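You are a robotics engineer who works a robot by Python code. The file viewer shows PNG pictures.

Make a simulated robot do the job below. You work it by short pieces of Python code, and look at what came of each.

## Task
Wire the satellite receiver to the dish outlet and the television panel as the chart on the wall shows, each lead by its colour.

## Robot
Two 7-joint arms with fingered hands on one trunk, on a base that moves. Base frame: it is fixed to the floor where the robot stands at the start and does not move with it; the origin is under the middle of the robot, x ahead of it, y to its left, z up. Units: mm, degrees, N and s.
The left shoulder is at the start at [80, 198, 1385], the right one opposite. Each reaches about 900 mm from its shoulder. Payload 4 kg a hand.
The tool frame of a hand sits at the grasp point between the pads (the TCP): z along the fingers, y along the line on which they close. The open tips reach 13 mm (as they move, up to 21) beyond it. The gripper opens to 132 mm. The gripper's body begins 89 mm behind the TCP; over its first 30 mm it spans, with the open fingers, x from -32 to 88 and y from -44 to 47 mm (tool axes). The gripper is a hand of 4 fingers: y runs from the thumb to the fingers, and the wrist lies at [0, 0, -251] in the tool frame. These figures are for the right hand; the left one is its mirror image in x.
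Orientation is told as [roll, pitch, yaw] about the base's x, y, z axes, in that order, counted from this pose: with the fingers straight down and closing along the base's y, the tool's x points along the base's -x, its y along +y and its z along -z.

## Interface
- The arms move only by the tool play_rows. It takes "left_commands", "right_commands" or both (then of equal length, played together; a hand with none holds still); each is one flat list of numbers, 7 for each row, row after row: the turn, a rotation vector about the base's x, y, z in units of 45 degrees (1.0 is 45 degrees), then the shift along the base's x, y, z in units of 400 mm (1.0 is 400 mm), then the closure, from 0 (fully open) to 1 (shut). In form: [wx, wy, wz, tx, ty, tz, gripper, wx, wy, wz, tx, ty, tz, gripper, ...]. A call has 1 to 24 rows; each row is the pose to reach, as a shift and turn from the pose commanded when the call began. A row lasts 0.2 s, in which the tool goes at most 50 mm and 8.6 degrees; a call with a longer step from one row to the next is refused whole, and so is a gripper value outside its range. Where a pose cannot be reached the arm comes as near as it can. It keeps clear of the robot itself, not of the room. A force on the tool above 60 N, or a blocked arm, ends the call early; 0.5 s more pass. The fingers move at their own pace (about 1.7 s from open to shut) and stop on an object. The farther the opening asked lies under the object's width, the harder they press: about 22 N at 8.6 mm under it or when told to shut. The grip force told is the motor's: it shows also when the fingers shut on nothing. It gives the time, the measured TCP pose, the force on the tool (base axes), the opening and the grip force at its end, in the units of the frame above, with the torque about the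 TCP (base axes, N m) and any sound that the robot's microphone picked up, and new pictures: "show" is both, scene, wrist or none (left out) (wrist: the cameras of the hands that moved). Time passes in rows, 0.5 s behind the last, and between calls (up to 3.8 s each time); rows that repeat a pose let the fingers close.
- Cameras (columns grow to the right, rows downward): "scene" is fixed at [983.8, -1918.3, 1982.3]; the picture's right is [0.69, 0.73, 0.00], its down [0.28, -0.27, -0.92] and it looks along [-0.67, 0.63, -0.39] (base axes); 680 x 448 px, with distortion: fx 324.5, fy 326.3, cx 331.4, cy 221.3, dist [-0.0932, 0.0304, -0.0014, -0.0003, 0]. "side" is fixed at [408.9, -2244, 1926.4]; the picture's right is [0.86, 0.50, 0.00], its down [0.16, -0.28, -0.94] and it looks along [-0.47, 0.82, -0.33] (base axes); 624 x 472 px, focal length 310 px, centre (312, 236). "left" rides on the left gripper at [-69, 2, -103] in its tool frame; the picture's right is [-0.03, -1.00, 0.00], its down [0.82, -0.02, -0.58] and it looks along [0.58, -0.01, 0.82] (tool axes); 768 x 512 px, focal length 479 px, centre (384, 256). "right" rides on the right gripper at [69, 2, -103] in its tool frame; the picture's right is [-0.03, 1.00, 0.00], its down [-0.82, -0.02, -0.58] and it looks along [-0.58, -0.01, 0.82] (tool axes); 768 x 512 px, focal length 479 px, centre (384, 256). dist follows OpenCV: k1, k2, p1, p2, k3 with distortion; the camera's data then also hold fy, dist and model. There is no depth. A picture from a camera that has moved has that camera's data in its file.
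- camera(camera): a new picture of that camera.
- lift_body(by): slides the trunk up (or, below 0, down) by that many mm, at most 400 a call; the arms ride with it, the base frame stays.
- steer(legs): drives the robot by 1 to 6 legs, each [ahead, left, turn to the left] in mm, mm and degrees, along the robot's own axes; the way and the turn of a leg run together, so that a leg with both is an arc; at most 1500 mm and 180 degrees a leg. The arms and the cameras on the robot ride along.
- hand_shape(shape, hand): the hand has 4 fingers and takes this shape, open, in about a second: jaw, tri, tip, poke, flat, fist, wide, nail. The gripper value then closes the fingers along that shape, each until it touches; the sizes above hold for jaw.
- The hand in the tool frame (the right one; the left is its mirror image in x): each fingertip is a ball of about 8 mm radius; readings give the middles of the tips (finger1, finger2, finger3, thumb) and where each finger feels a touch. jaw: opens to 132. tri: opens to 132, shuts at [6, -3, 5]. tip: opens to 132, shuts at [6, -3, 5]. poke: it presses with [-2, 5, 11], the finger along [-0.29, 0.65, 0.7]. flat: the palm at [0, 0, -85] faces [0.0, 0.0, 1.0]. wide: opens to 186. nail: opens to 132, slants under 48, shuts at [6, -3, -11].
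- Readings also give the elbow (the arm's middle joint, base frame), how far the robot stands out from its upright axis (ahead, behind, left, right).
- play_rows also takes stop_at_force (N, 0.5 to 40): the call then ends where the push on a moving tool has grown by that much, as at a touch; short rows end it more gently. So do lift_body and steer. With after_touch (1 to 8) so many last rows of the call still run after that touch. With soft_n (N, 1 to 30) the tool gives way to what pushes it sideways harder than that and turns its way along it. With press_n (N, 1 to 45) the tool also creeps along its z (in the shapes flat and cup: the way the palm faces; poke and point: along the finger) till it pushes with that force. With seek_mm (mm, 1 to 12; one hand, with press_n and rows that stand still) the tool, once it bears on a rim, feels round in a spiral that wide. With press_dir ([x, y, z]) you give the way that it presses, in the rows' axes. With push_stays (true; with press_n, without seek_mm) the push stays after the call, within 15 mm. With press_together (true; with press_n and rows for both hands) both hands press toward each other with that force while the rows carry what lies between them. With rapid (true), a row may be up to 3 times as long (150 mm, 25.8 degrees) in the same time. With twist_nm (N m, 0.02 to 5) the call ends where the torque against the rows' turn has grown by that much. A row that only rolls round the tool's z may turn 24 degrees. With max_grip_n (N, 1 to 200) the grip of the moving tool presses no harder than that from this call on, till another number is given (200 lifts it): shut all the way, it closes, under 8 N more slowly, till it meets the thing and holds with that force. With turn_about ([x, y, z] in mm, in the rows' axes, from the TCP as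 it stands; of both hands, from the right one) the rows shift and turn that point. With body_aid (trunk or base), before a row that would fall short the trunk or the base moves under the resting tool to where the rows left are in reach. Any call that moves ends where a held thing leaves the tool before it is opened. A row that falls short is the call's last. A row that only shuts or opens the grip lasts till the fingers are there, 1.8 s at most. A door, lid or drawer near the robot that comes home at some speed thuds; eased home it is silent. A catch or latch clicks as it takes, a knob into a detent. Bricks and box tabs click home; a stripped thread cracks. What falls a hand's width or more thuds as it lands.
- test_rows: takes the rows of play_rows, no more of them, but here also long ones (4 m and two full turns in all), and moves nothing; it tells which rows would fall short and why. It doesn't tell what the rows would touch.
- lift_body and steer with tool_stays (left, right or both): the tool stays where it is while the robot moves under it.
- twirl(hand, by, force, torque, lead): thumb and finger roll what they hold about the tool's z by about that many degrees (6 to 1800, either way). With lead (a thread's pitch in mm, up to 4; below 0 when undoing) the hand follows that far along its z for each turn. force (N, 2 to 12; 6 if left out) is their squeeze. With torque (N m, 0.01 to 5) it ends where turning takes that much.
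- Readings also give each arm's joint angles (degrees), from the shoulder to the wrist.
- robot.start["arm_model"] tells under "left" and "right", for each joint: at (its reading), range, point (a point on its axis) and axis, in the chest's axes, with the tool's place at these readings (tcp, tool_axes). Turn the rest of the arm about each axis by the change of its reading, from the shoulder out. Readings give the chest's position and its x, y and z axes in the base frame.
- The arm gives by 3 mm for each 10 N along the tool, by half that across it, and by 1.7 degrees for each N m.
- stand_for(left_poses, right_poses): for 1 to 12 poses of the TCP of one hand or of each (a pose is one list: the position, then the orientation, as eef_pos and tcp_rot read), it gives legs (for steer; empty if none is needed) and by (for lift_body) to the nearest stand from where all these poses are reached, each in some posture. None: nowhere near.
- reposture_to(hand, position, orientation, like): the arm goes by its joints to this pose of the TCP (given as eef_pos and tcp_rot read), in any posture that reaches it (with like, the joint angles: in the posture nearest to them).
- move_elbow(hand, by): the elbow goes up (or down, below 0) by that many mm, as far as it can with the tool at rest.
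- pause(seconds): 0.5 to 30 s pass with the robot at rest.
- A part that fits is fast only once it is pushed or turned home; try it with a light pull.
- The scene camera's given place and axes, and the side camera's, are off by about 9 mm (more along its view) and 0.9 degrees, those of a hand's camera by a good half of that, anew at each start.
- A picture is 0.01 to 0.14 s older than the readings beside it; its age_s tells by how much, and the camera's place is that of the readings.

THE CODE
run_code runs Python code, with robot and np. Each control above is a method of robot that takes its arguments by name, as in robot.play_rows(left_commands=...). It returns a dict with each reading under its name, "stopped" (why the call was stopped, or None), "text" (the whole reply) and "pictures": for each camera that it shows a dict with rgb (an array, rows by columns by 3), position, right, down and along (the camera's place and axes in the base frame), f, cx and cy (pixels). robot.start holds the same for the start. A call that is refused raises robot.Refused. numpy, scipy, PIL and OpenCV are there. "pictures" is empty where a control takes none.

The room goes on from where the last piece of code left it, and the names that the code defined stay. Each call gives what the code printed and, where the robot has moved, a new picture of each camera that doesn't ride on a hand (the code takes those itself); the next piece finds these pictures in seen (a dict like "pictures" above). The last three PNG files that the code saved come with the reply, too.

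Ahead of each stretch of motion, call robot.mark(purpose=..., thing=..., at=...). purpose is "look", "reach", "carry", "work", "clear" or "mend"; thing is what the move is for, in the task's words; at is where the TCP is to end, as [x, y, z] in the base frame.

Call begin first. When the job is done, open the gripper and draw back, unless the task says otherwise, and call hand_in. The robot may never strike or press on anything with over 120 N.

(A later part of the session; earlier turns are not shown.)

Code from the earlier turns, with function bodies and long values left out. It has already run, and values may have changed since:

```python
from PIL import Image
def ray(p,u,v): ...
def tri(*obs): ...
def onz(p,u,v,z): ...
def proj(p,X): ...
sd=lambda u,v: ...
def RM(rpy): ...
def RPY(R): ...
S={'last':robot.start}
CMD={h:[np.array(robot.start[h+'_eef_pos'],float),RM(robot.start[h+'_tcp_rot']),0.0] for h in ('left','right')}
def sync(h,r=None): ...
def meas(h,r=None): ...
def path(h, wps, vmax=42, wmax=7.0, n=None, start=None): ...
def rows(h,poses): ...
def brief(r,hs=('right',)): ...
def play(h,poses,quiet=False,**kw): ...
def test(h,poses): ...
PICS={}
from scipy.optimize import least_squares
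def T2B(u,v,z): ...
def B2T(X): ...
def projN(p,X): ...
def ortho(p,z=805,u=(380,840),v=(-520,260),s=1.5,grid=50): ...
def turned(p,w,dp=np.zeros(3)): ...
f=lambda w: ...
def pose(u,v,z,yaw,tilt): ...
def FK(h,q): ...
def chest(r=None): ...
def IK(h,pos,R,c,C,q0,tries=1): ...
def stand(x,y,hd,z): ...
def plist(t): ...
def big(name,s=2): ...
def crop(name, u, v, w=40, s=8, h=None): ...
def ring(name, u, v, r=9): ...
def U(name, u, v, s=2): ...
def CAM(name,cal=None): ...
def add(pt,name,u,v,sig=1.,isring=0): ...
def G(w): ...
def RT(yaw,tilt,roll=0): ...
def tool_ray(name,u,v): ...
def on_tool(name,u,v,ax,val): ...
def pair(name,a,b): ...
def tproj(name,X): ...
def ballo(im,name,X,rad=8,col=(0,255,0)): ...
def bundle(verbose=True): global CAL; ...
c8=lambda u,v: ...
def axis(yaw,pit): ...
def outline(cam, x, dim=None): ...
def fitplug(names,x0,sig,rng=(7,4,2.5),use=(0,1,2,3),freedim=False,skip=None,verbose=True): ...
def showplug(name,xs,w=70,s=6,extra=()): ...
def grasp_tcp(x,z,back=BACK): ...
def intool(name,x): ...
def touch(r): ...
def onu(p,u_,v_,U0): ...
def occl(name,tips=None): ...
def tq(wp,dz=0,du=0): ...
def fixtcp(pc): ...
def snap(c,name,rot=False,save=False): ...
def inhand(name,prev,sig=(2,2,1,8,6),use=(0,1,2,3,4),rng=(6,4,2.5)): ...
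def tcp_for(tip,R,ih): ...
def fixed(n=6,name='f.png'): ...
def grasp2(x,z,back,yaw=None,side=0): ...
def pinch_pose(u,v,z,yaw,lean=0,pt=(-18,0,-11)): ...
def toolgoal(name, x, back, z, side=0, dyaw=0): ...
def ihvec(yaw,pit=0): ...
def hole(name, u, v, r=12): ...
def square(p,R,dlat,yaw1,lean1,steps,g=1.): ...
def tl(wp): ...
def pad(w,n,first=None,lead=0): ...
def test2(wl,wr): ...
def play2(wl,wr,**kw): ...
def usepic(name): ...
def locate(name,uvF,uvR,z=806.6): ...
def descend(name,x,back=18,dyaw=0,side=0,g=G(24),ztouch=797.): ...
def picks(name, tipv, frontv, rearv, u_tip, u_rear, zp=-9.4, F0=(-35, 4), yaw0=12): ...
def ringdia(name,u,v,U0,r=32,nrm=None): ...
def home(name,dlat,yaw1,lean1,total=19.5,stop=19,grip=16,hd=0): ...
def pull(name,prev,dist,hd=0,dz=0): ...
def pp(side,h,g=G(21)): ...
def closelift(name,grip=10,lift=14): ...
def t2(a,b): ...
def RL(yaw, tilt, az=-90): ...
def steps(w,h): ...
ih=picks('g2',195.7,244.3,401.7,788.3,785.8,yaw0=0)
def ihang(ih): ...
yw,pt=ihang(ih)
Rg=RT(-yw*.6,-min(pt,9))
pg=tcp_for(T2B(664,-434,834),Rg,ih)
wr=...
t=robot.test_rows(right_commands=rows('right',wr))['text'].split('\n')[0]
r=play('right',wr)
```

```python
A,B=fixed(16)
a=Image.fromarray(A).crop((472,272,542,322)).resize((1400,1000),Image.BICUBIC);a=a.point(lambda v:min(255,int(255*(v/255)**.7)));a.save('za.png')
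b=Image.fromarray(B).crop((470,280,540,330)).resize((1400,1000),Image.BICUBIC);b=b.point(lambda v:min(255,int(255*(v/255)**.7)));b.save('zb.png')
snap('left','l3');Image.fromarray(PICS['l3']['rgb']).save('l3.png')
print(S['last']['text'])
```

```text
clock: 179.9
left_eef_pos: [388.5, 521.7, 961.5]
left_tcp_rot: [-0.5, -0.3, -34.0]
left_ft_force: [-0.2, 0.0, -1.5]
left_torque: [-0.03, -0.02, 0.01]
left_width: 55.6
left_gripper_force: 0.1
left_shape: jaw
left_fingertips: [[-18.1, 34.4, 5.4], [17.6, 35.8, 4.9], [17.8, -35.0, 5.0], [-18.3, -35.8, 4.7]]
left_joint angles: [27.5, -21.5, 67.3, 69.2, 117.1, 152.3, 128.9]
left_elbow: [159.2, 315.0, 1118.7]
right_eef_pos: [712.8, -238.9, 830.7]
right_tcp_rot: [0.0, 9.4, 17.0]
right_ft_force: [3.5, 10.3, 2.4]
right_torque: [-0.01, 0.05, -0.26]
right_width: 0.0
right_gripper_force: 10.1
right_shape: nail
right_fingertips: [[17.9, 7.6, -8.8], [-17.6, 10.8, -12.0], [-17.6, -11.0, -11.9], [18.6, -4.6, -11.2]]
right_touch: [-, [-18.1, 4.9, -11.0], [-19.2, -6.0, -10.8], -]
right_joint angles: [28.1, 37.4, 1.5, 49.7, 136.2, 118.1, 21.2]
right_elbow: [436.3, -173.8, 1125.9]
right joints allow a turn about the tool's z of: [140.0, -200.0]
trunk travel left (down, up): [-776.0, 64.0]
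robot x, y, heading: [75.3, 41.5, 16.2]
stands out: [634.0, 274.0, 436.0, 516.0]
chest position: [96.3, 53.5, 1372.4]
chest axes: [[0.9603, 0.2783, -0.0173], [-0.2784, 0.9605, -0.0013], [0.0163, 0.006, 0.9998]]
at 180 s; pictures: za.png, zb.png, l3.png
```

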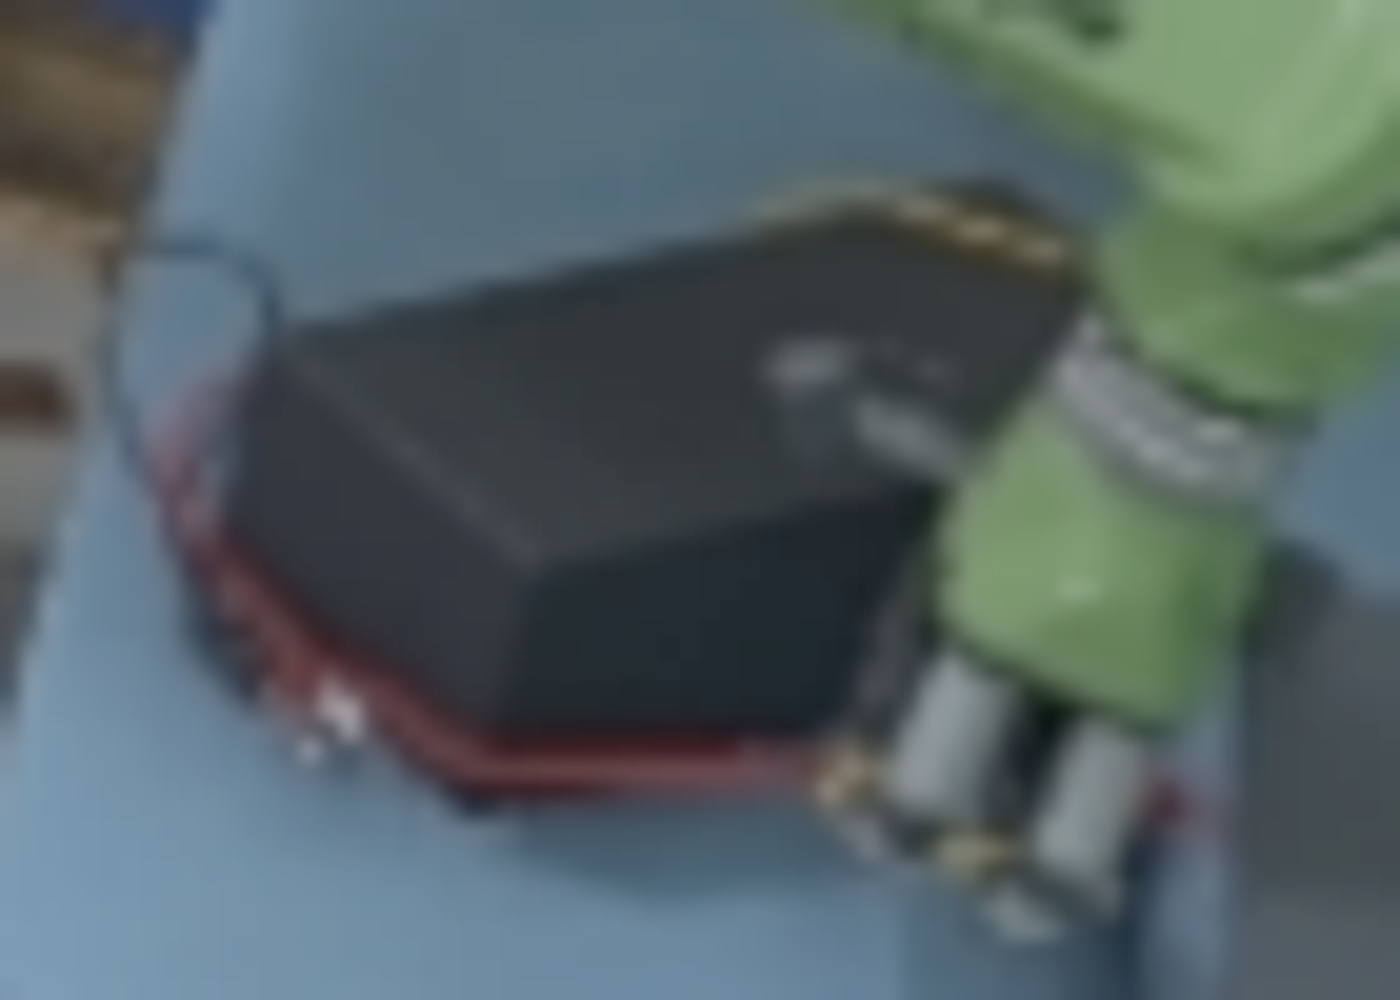

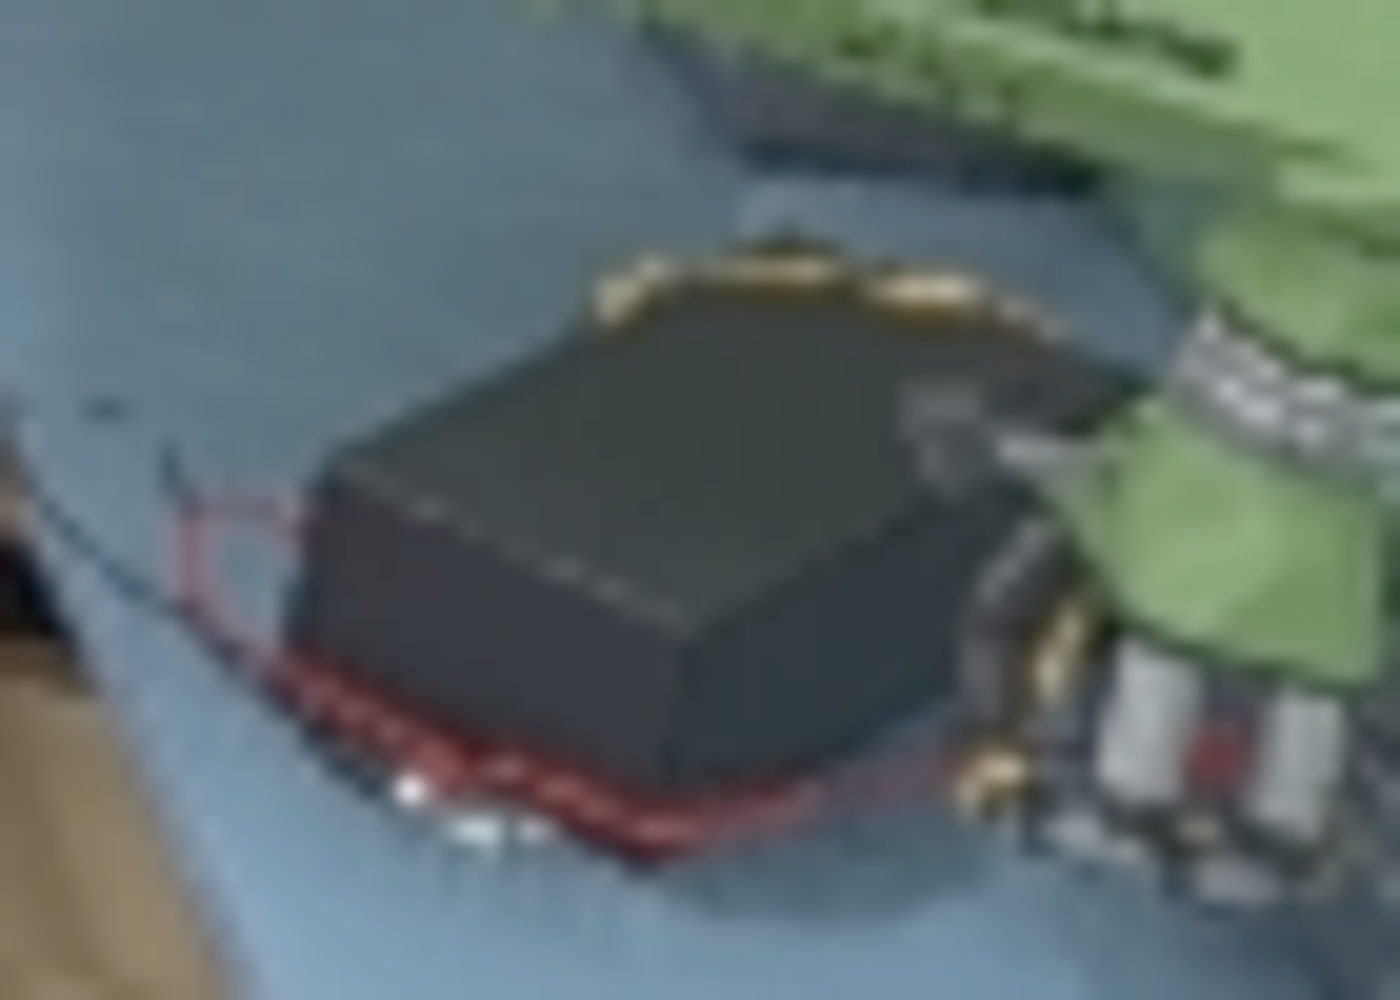

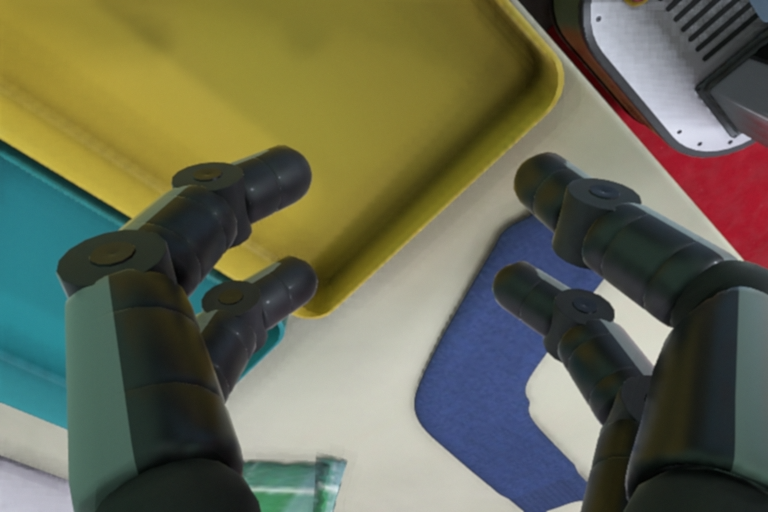

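```python
sc=robot.camera(camera='scene')['pictures']['scene'];sd=robot.camera(camera='side')['pictures']['side']
K={'FL':(485,-36,890),'BL':(602,-31,890),'BR':(615,-308,890),'FR':(497,-314,890),'FRb':(497,-314,801),'BRb':(615,-308,801)}
oa={'FL':(375,218),'BL':(530,240),'BR':(525,432),'FR':(352,405),'FRb':(332,490),'BRb':(505,525)}
ob={'FL':(1155,293),'BL':(1305,303),'BR':(1418,465),'FR':(1248,458),'FRb':(1240,545),'BRb':(1403,557)}
da=[];db=[]
for k in K:
    X=T2B(*K[k]);da.append(np.array([455+oa[k][0]/8,240+oa[k][1]/8])-projN(sc,X));db.append(np.array([450+(ob[k][0]-880)/8,245+ob[k][1]/8])-projN(sd,X))
da=np.array(da);db=np.array(db);print(da,db)
DA=da.mean(0);DB=db.mean(0)
def fa(X): return projN(sc,X)+DA
def fb(X): return projN(sd,X)+DB
def rc(y,k):
    c,s=np.cos(np.radians(y[2])),np.sin(np.radians(y[2]))
    a={'F':-59,'B':59}[k[0]];b={'L':139,'R':-139}[k[1]];z=801 if len(k)>2 else 890
    return T2B(y[0]+a*c-b*s,y[1]+a*s+b*c,z)
def fitrecv(na,nb,oa_=(472,272),ob_=(470,280),s=20,y0=(560,-250,-45)):
    def f(y): return np.concatenate([fa(rc(y,k))-(np.array(oa_)+np.array(v)/s) for k,v in na.items()]+[fb(rc(y,k))-(np.array(ob_)+np.array(v)/s) for k,v in nb.items()])
    q=least_squares(f,y0);print(q.x,np.round(q.fun,2));print({k:np.round(B2T(rc(q.x,k))[:2]) for k in('FL','BL','BR','FR')});return q.x
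yR=fitrecv({'FR':(282,338),'BR':(540,565),'FL':(985,185),'BRb':(475,805),'FRb':(228,520)},{'FR':(335,462),'BR':(692,630),'FL':(790,232),'BRb':(650,868)})
print('edge in g3',B2T(onz(*U('g3',20,545),801)),B2T(onz(*U('g3',385,1015),801)))
for q in [(760,215),(860,200),(960,225),(1060,255)]: print('cord A',B2T(onz(sc,472+q[0]/20-DA[0],272+q[1]/20-DA[1],893)))
for q in [(605,305),(650,270),(790,268),(920,290),(1050,325)]: print('cord B',B2T(onz(sd,470+q[0]/20-DB[0],280+q[1]/20-DB[1],893)))
print('F',B2T(np.array([3.5,10.3,2.4])))
for zz in (850,870,890):print(B2T(onz(*U('g3',0,258),zz)),B2T(onz(*U('g3',45,280),zz)))
```

```text
[[-2.7 -3.8]
 [-2.9 -5.3]
 [-4.8 -5.1]
 [-4.2 -3.2]
 [-3.4 -5.2]
 [-3.5 -6.3]] [[ 0.3  0.4]
 [ 1.3  0.1]
 [-1.2 -0. ]
 [-2.   1. ]
 [-0.3 -0.2]
 [-0.1 -0.7]]
[ 560.9 -286.4  -44.7] [-0.8 -0.9  0.6 -0.1  1.5 -1.1  0.3  0.8 -1.1  2.6 -0.9 -0.8  0.4 -0.4 -0.  -0.7 -0.5  0.3]
{'FL': array([ 617., -146.]), 'BL': array([ 701., -229.]), 'BR': array([ 505., -427.]), 'FR': array([ 421., -344.])}
edge in g3 [ 629.6 -305.6  801. ] [ 559.6 -376.7  801. ]
cord A [ 547.6 -219.3  893. ]
cord A [ 574.4 -196.   893. ]
cord A [ 602.  -195.9  893. ]
cord A [ 629.4 -198.7  893. ]
cord B [ 535.2 -231.7  893. ]
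cord B [ 557.1 -202.9  893. ]
cord B [ 602.7 -190.3  893. ]
cord B [ 639.3 -196.2  893. ]
cord B [ 672.2 -211.4  893. ]
F [6.3 8.9 2.4]
[ 647.5 -331.1  850. ] [ 643.9 -337.9  850. ]
[ 630.  -351.1  870. ] [ 627.1 -356.5  870. ]
[ 612.5 -371.1  890. ] [ 610.4 -375.   890. ]
at 180 s; pictures: none, as the robot has not moved
```

```python
p,R,_=CMD['right'];print(B2T(p));pm=np.array(S['last']['right_eef_pos'])
wr=path('right',[(T2B(617,-426,870),RT(0,-7),1.),(T2B(621,-405,917),RT(0,-5),1.),(T2B(670,-300,985),RT(5,0),1.),(T2B(706,-182,1075),RT(10,0),1.)],n=18,vmax=30)
print(steps(wr,'right'))
t=robot.test_rows(right_commands=rows('right',wr+[(T2B(700,-170,1150),RT(10,0),1.)]))['text'].split('\n')[0];print(t)
if t.startswith('every'):
    robot.mark(purpose='mend',thing='yellow lead',at=[float(v) for v in wr[-1][0]])
    r=play('right',wr);touch(r)
    snap('right','m0');big('m0');fixed()
```

```text
[ 611.4 -433.8  827.5]
(np.float64(23.307763399308968), np.float64(1.226529698739641))
every row is in reach
t 185.0 stopped None
right pos [731.0, 26.7, 1077.8] rot [-1.0, -0.3, 26.3] F [0.0, 0.1, -0.3] T [0.02, -0.02, -0.01] w 0.0 g 9.8 q [-0.1, 23.5, 53.8, 42.7, 102.0, 166.6, 2.6] elb [433.9, -56.2, 1214.5]
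tips [[17.7, 4.8, -8.7], [-17.6, 10.8, -12.0], [-17.6, -11.0, -11.9], [18.0, -5.7, -10.5]] ['right_touch: [-, [-19.0, 5.2, -10.7], [-18.9, -5.6, -11.0], -]']
at 185 s; pictures: scene, side, m0.png, f.png
```

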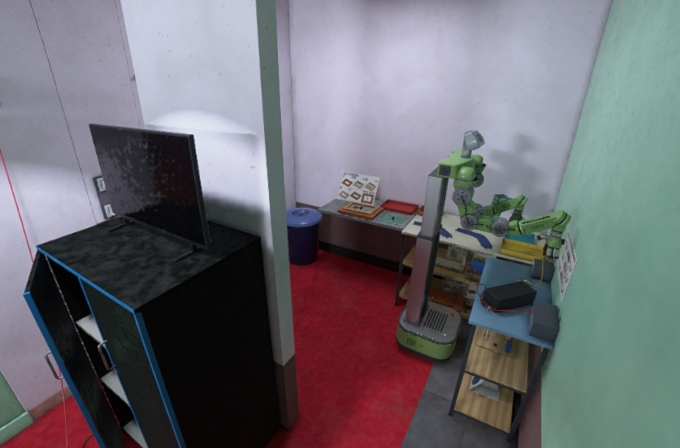

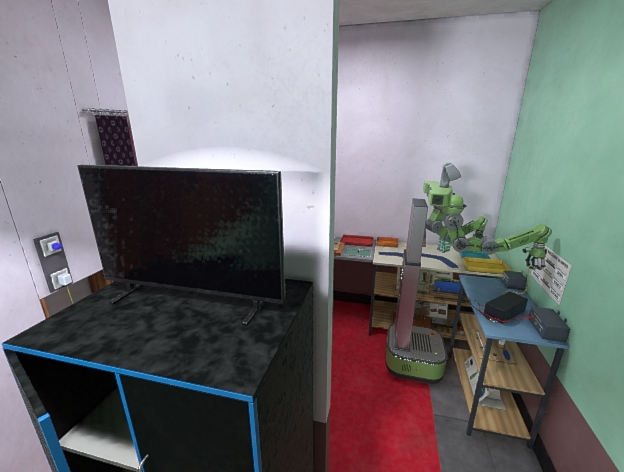

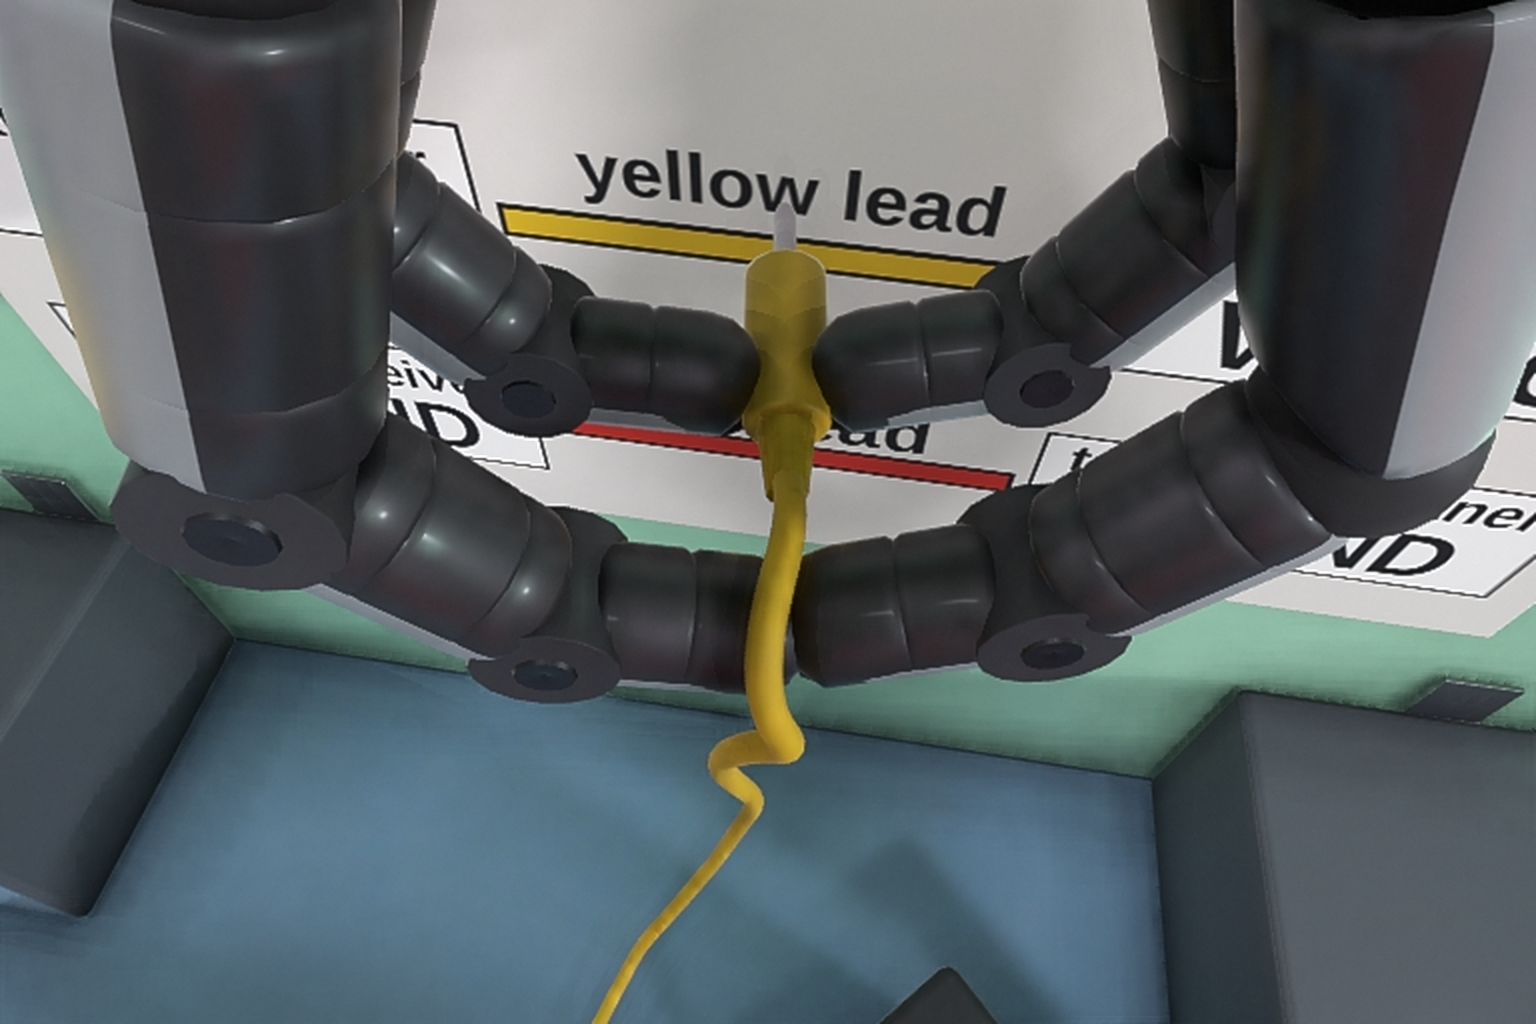

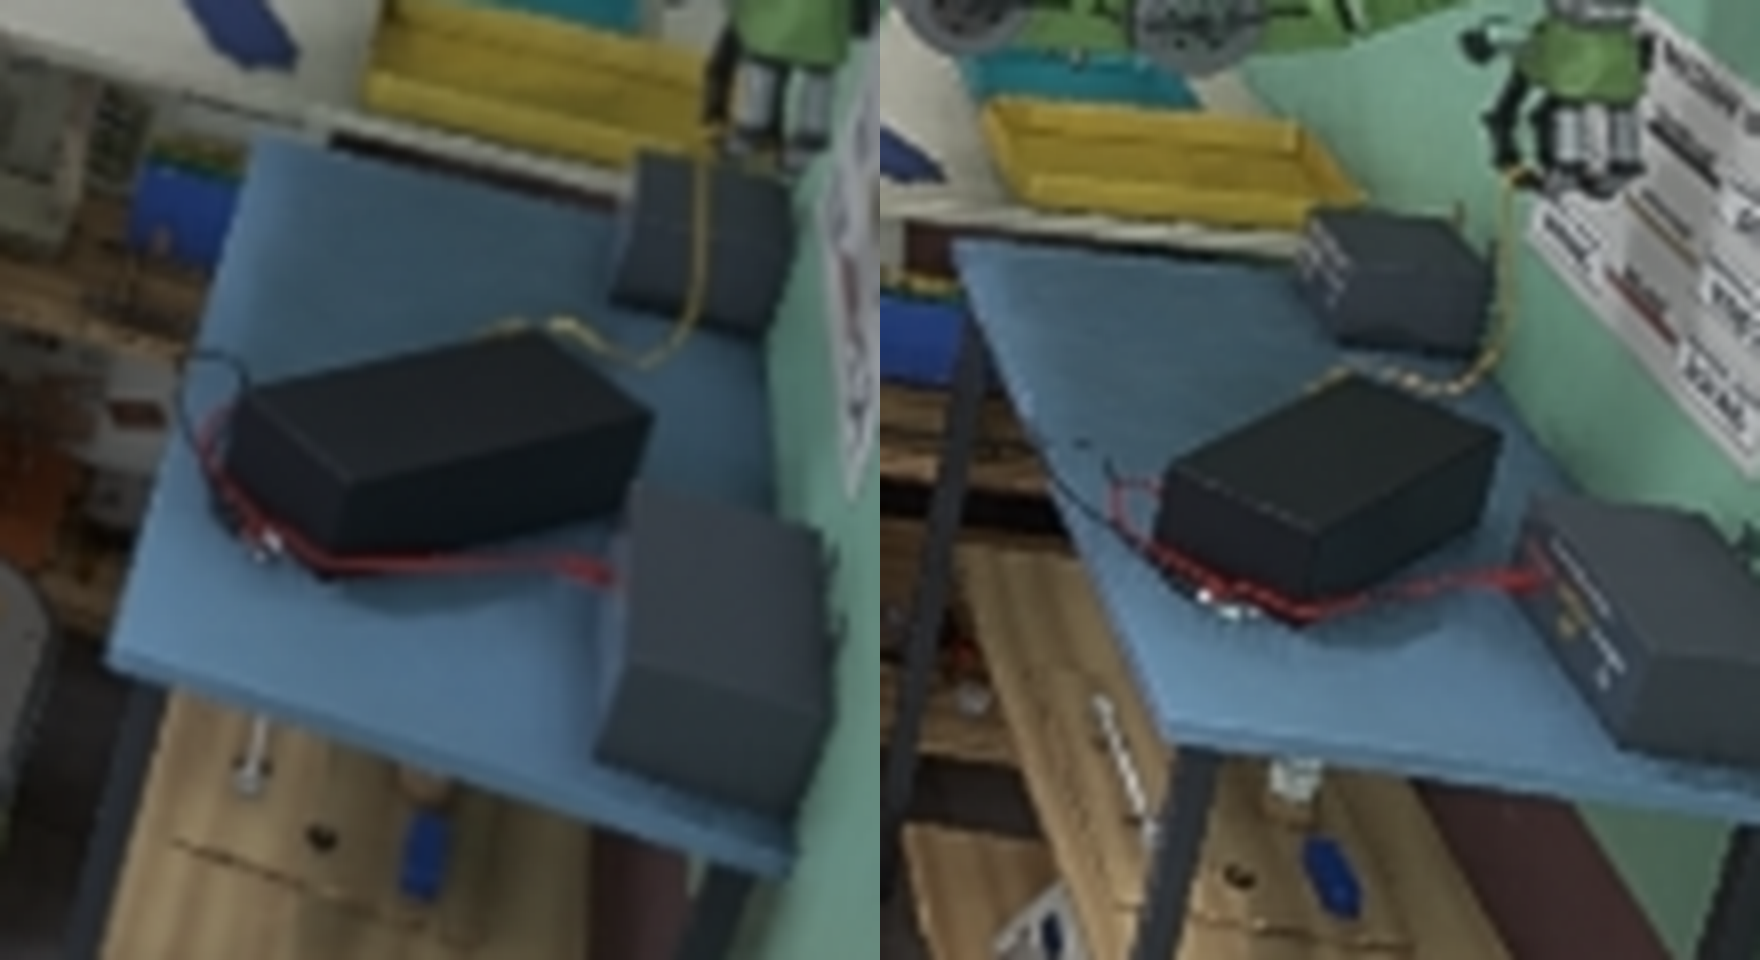

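```python
ca=np.array([(480,335),(520,322),(560,325),(600,348),(645,362),(685,335),(700,270),(703,170)])
cb=np.array([(1305,392),(1340,370),(1390,378),(1440,390),(1480,378),(1503,335),(1508,250),(1512,185)],float);cb=np.c_[450+(cb[:,0]-880)/8,245+cb[:,1]/8]
ch=np.array([(560,1100),(600,1020),(640,950),(700,880),(760,800),(715,765)],float)
def dpoly(q,P):
    d=[]
    for a,b in zip(P,P[1:]):
        t=np.clip((q-a)@(b-a)/((b-a)@(b-a)),0,1);d.append(np.linalg.norm(q-a-t*(b-a)))
    return min(d)
cam=CAM('m0')
for q in ca:
    o,d=ray(sc,455+q[0]/8-DA[0],240+q[1]/8-DA[1]);ts=np.arange(1700,2700,4.);X=o+ts[:,None]*d/np.linalg.norm(d)
    e=np.array([dpoly(fb(x_),cb) for x_ in X]);k=e.argmin()
    hp=[(np.array([768,512])-projN(cam,x_))*2 for x_ in X];eh=np.array([dpoly(h_,ch) for h_ in hp]);k2=eh.argmin()
    print(q,np.round(B2T(X[k])),round(e[k],2),'| hand',np.round(B2T(X[k2])),round(eh[k2]))
print('BL top',B2T(onz(*U('m0',947,968),890)),'TV corner',B2T(onz(*U('m0',1240,690),890)),B2T(onz(*U('m0',1153,780),801)))
def tr(w): return robot.test_rows(right_commands=rows('right',w))['text'].split('\n')[0][:230]
for P,ti in [((600,-200,1180),20),((600,-200,1200),35),((540,-220,1200),35),((540,-220,1240),45),((520,-260,1180),30)]:
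    print(P,ti,tr([(T2B(*P),RT(5,ti),1.)]))
```

```text
[480 335] [ 559. -366.  990.] 0.01 | hand [ 582. -105.  843.] 322
[520 322] [ 601. -158.  892.] 0.02 | hand [ 605. -123.  872.] 214
[560 325] [639. -64. 845.] 0.01 | hand [ 631. -133.  884.] 83
[600 348] [ 640. -297.  964.] 0.01 | hand [ 661. -137.  875.] 1
[645 362] [ 695. -121.  863.] 0.18 | hand [ 691. -148.  879.] 1
[685 335] [ 709. -155.  913.] 0.06 | hand [ 708. -166.  919.] 5
[700 270] [ 704. -168.  974.] 0.04 | hand [ 702. -178.  980.] 2
[703 170] [ 685. -181. 1059.] 0.08 | hand [ 686. -174. 1056.] 23
BL top [ 695.5 -235.1  890. ] TV corner [ 796.7 -329.2  890. ] [ 798. -331.  801.]
(600, -200, 1180) 20 right hand would fall short: row 1 (row 1: joint 3, 6 at its end (1 is at the shoulder); short by 8.0 mm and 1.0 degrees; the last pose is in reach with the trunk moved by 50.0 mm; with body_aid the robot looks for a place from wh
(600, -200, 1200) 35 every row is in reach
(540, -220, 1200) 35 every row is in reach
(540, -220, 1240) 45 every row is in reach
(520, -260, 1180) 30 right hand would fall short: row 1 (row 1: the arm would meet the robot's body; short by 16.0 mm and 2.0 degrees; the last pose is in reach with the trunk moved by 50.0 mm; with body_aid the robot looks for a place from which the
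at 185 s; pictures: scene, side
```

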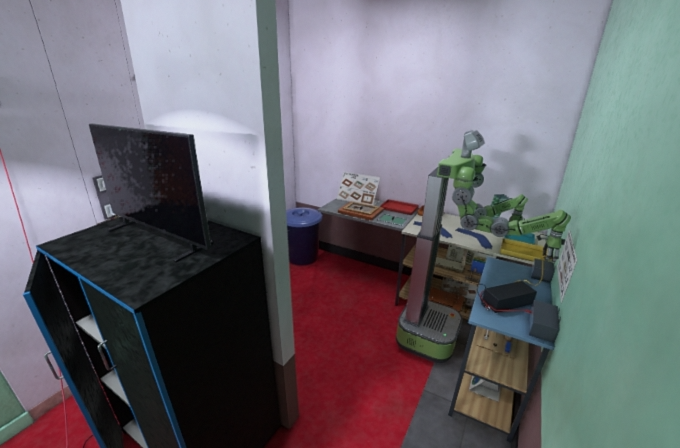

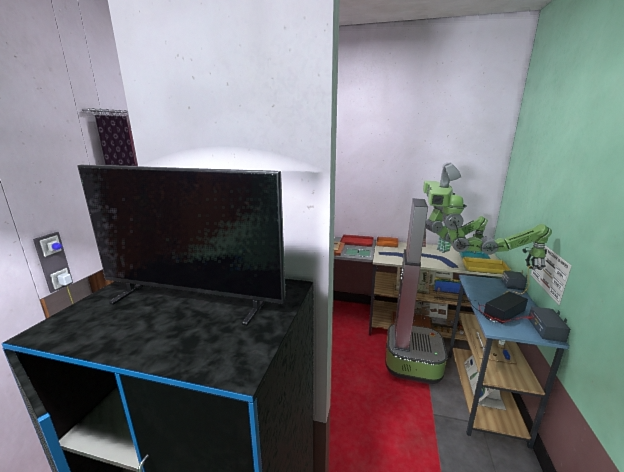

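```python
wr=path('right',[(T2B(692,-176,1145),RT(9,20),1.),(T2B(620,-195,1205),RT(7,36),1.),(T2B(555,-270,1222),RT(5,43),1.)],n=12,vmax=30)
w2=[(T2B(565,-380,1150),RT(3,28),1.),(T2B(595,-430,1000),RT(1,5),1.),(T2B(614,-434,890),RT(1,-6),1.),(pg,Rg,1.)]
print(steps(wr,'right'))
t=tr(wr+w2);print(t)
if t.startswith('every'):
    robot.mark(purpose='mend',thing='yellow lead',at=[float(v) for v in wr[-1][0]])
    r=play('right',wr);touch(r)
    snap('right','m1');big('m1')
    def fixed2(n=8,name='f.png'):
        A=np.mean([robot.camera(camera='scene')['pictures']['scene']['rgb'].astype(float) for _ in range(n)],0).astype(np.uint8)
        B=np.mean([robot.camera(camera='side')['pictures']['side']['rgb'].astype(float) for _ in range(n)],0).astype(np.uint8)
        a=Image.fromarray(A).crop((455,210,565,330)).resize((880,960),Image.LANCZOS)
        b=Image.fromarray(B).crop((450,215,560,335)).resize((880,960),Image.LANCZOS)
        w=Image.new('RGB',(1760,960));w.paste(a,(0,0));w.paste(b,(880,0));w.save(name)
    fixed2()
```

```text
(np.float64(27.129073824761342), np.float64(6.330117225777626))
every row is in reach
t 188.6 stopped None
right pos [610.6, -101.3, 1222.1] rot [-0.4, -42.9, 21.4] F [0.7, -0.9, 0.3] T [0.02, -0.01, 0.01] w 0.0 g 9.8 q [27.7, -22.0, 71.1, 110.4, 130.0, 164.5, 2.5] elb [291.1, -140.8, 1135.7]
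tips [[17.7, 4.8, -8.7], [-17.6, 10.8, -12.0], [-17.6, -11.0, -11.9], [18.0, -5.7, -10.5]] ['right_touch: [-, [-18.7, 5.0, -9.4], [-17.7, -4.7, -10.9], -]']
at 189 s; pictures: scene, side, m1.png, f.png
```

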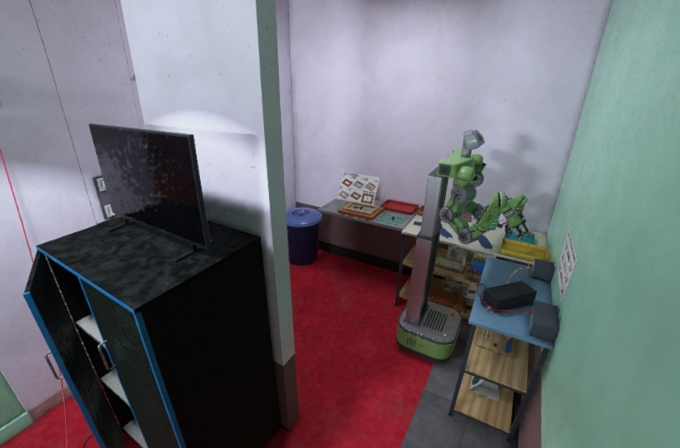

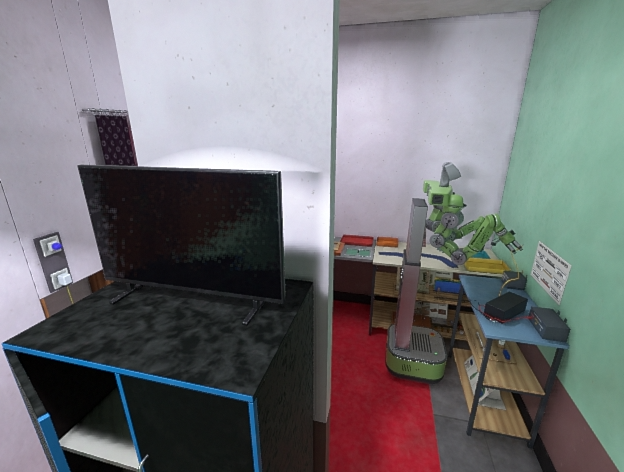

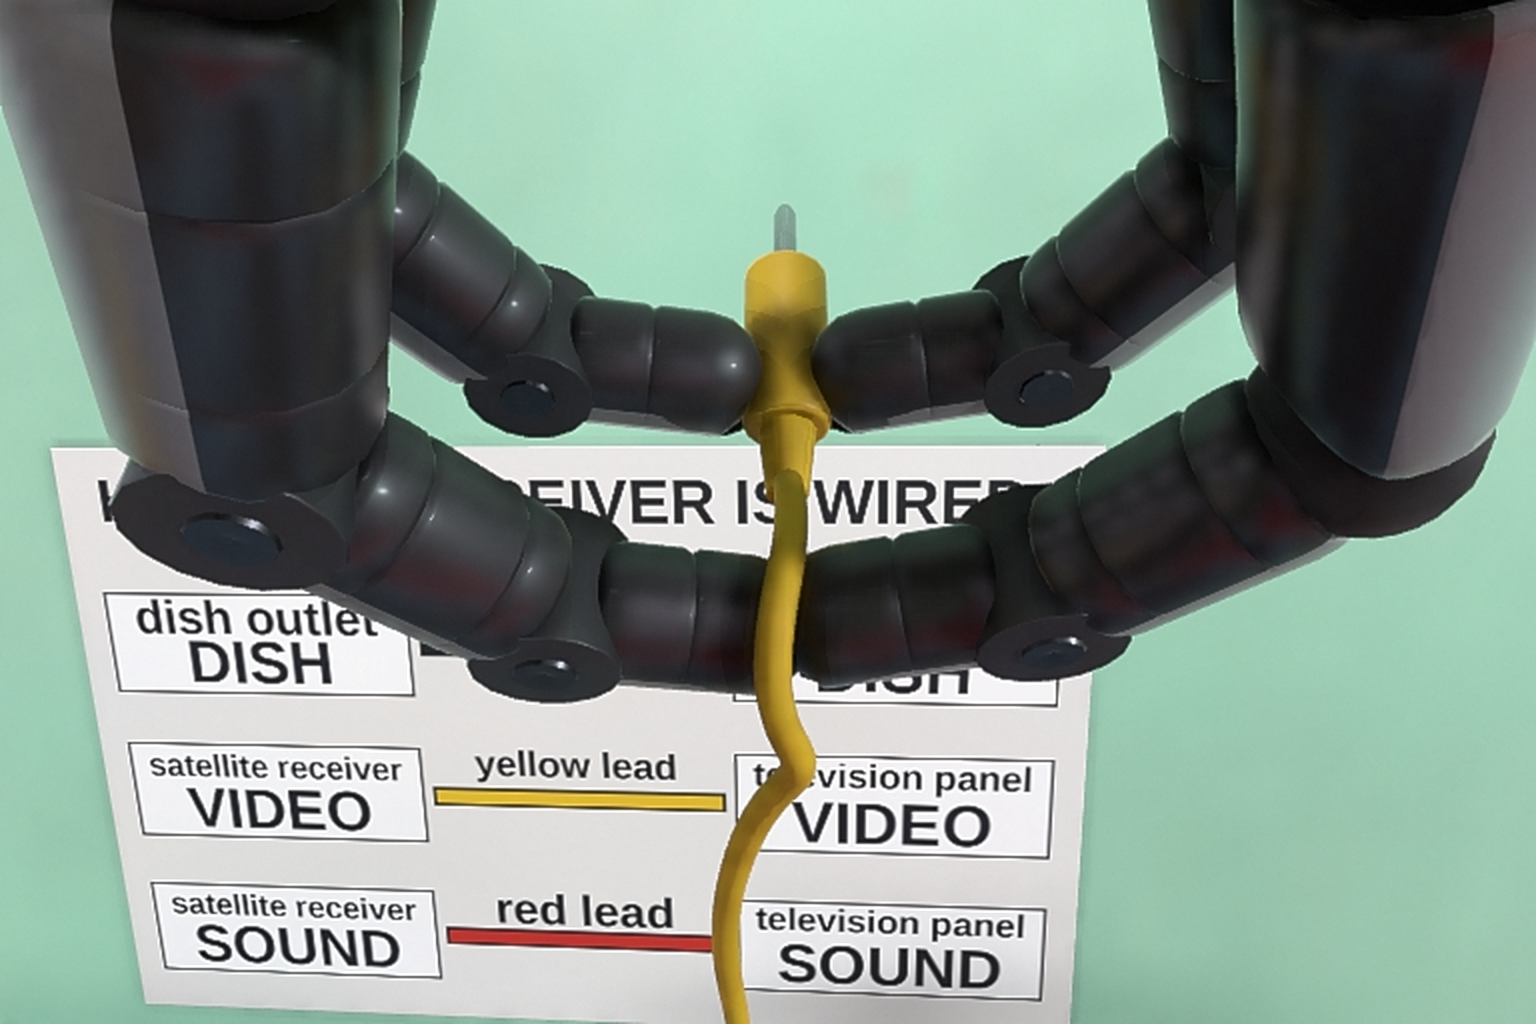

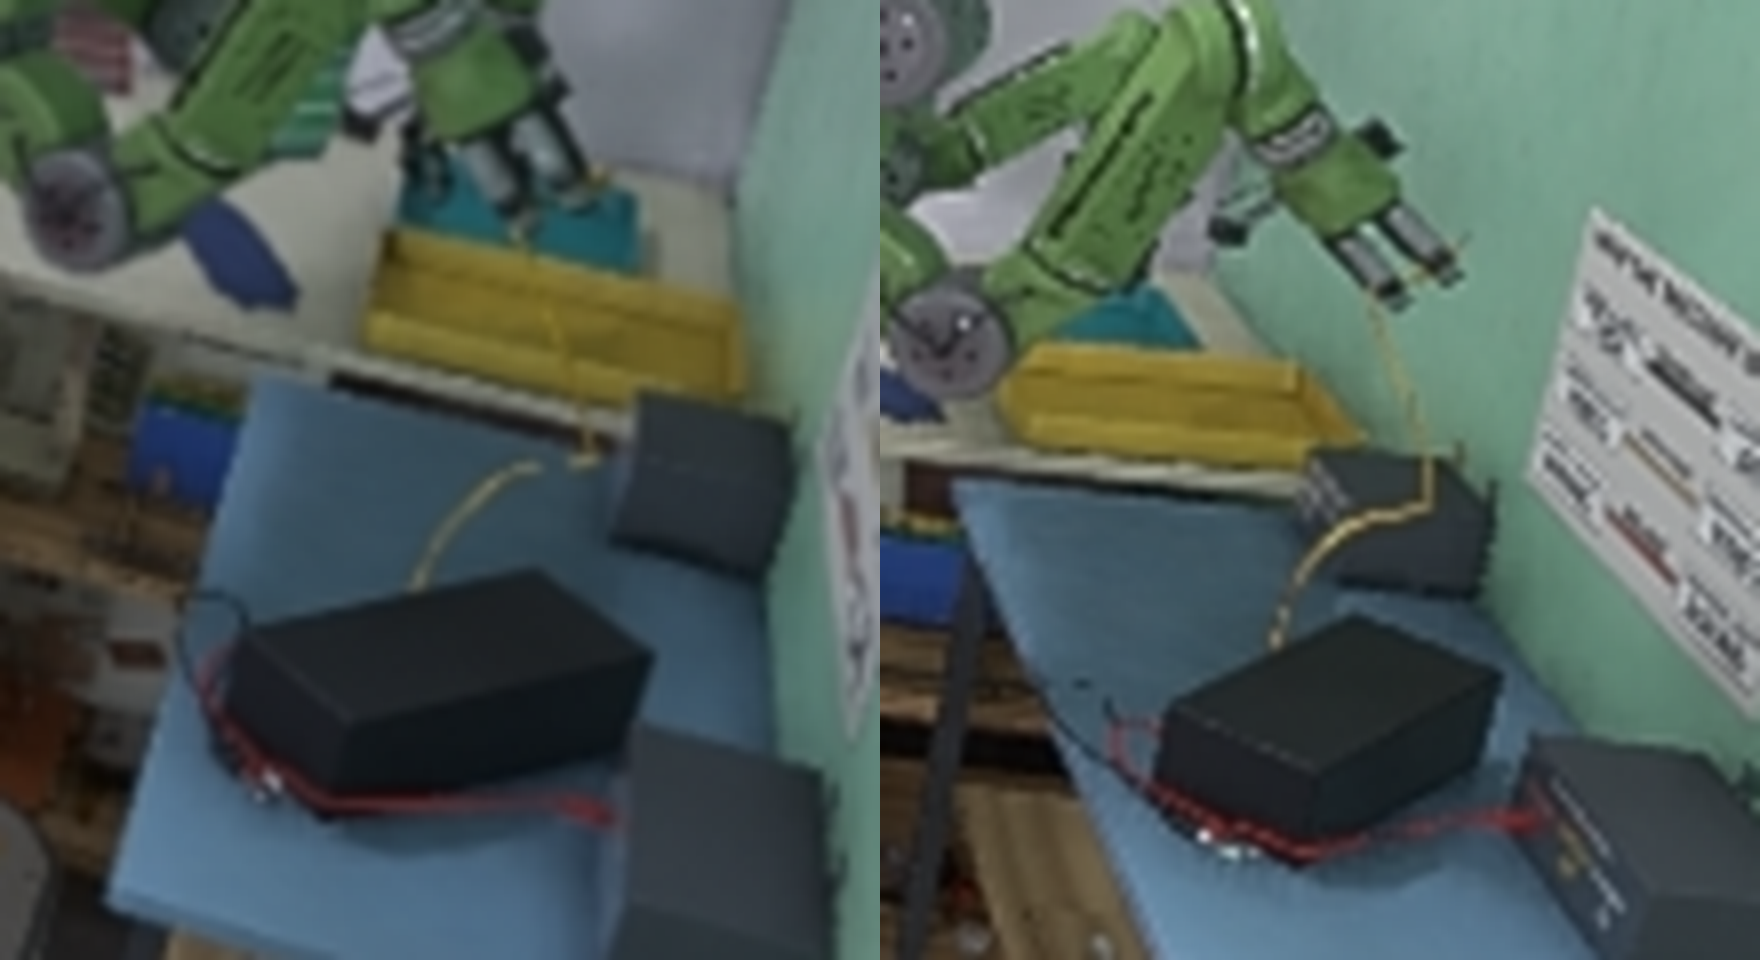

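```python
wr=path('right',[(T2B(550,-400,1175),RT(3,32),1.),(T2B(565,-490,1075),RT(1,15),1.),(T2B(595,-480,965),RT(1,0),1.),(T2B(608,-445,905),RT(1,-6),1.)],n=16,vmax=30)
print(steps(wr,'right'))
t=tr(wr);print(t)
if t.startswith('every'):
    robot.mark(purpose='carry',thing='yellow lead',at=[float(v) for v in pg])
    r=play('right',wr);touch(r)
    snap('right','m2');big('m2');fixed()
```

```text
(np.float64(31.862433104611576), np.float64(4.175750558788506))
every row is in reach
t 193.1 stopped None
right pos [711.7, -253.7, 907.3] rot [-0.2, 6.1, 17.2] F [0.1, -0.9, -0.2] T [-0.01, -0.01, 0.02] w 0.0 g 9.5 q [30.1, 22.6, 29.7, 47.2, 129.7, 130.5, 10.9] elb [417.3, -174.9, 1146.7]
tips [[17.7, 4.8, -8.7], [-17.6, 10.8, -12.0], [-17.6, -11.0, -11.9], [18.0, -5.7, -10.5]] ['right_touch: [-, [-17.7, 4.6, -8.3], [-18.3, -5.9, -10.6], -]']
at 193 s; pictures: scene, side, m2.png, f.png
```

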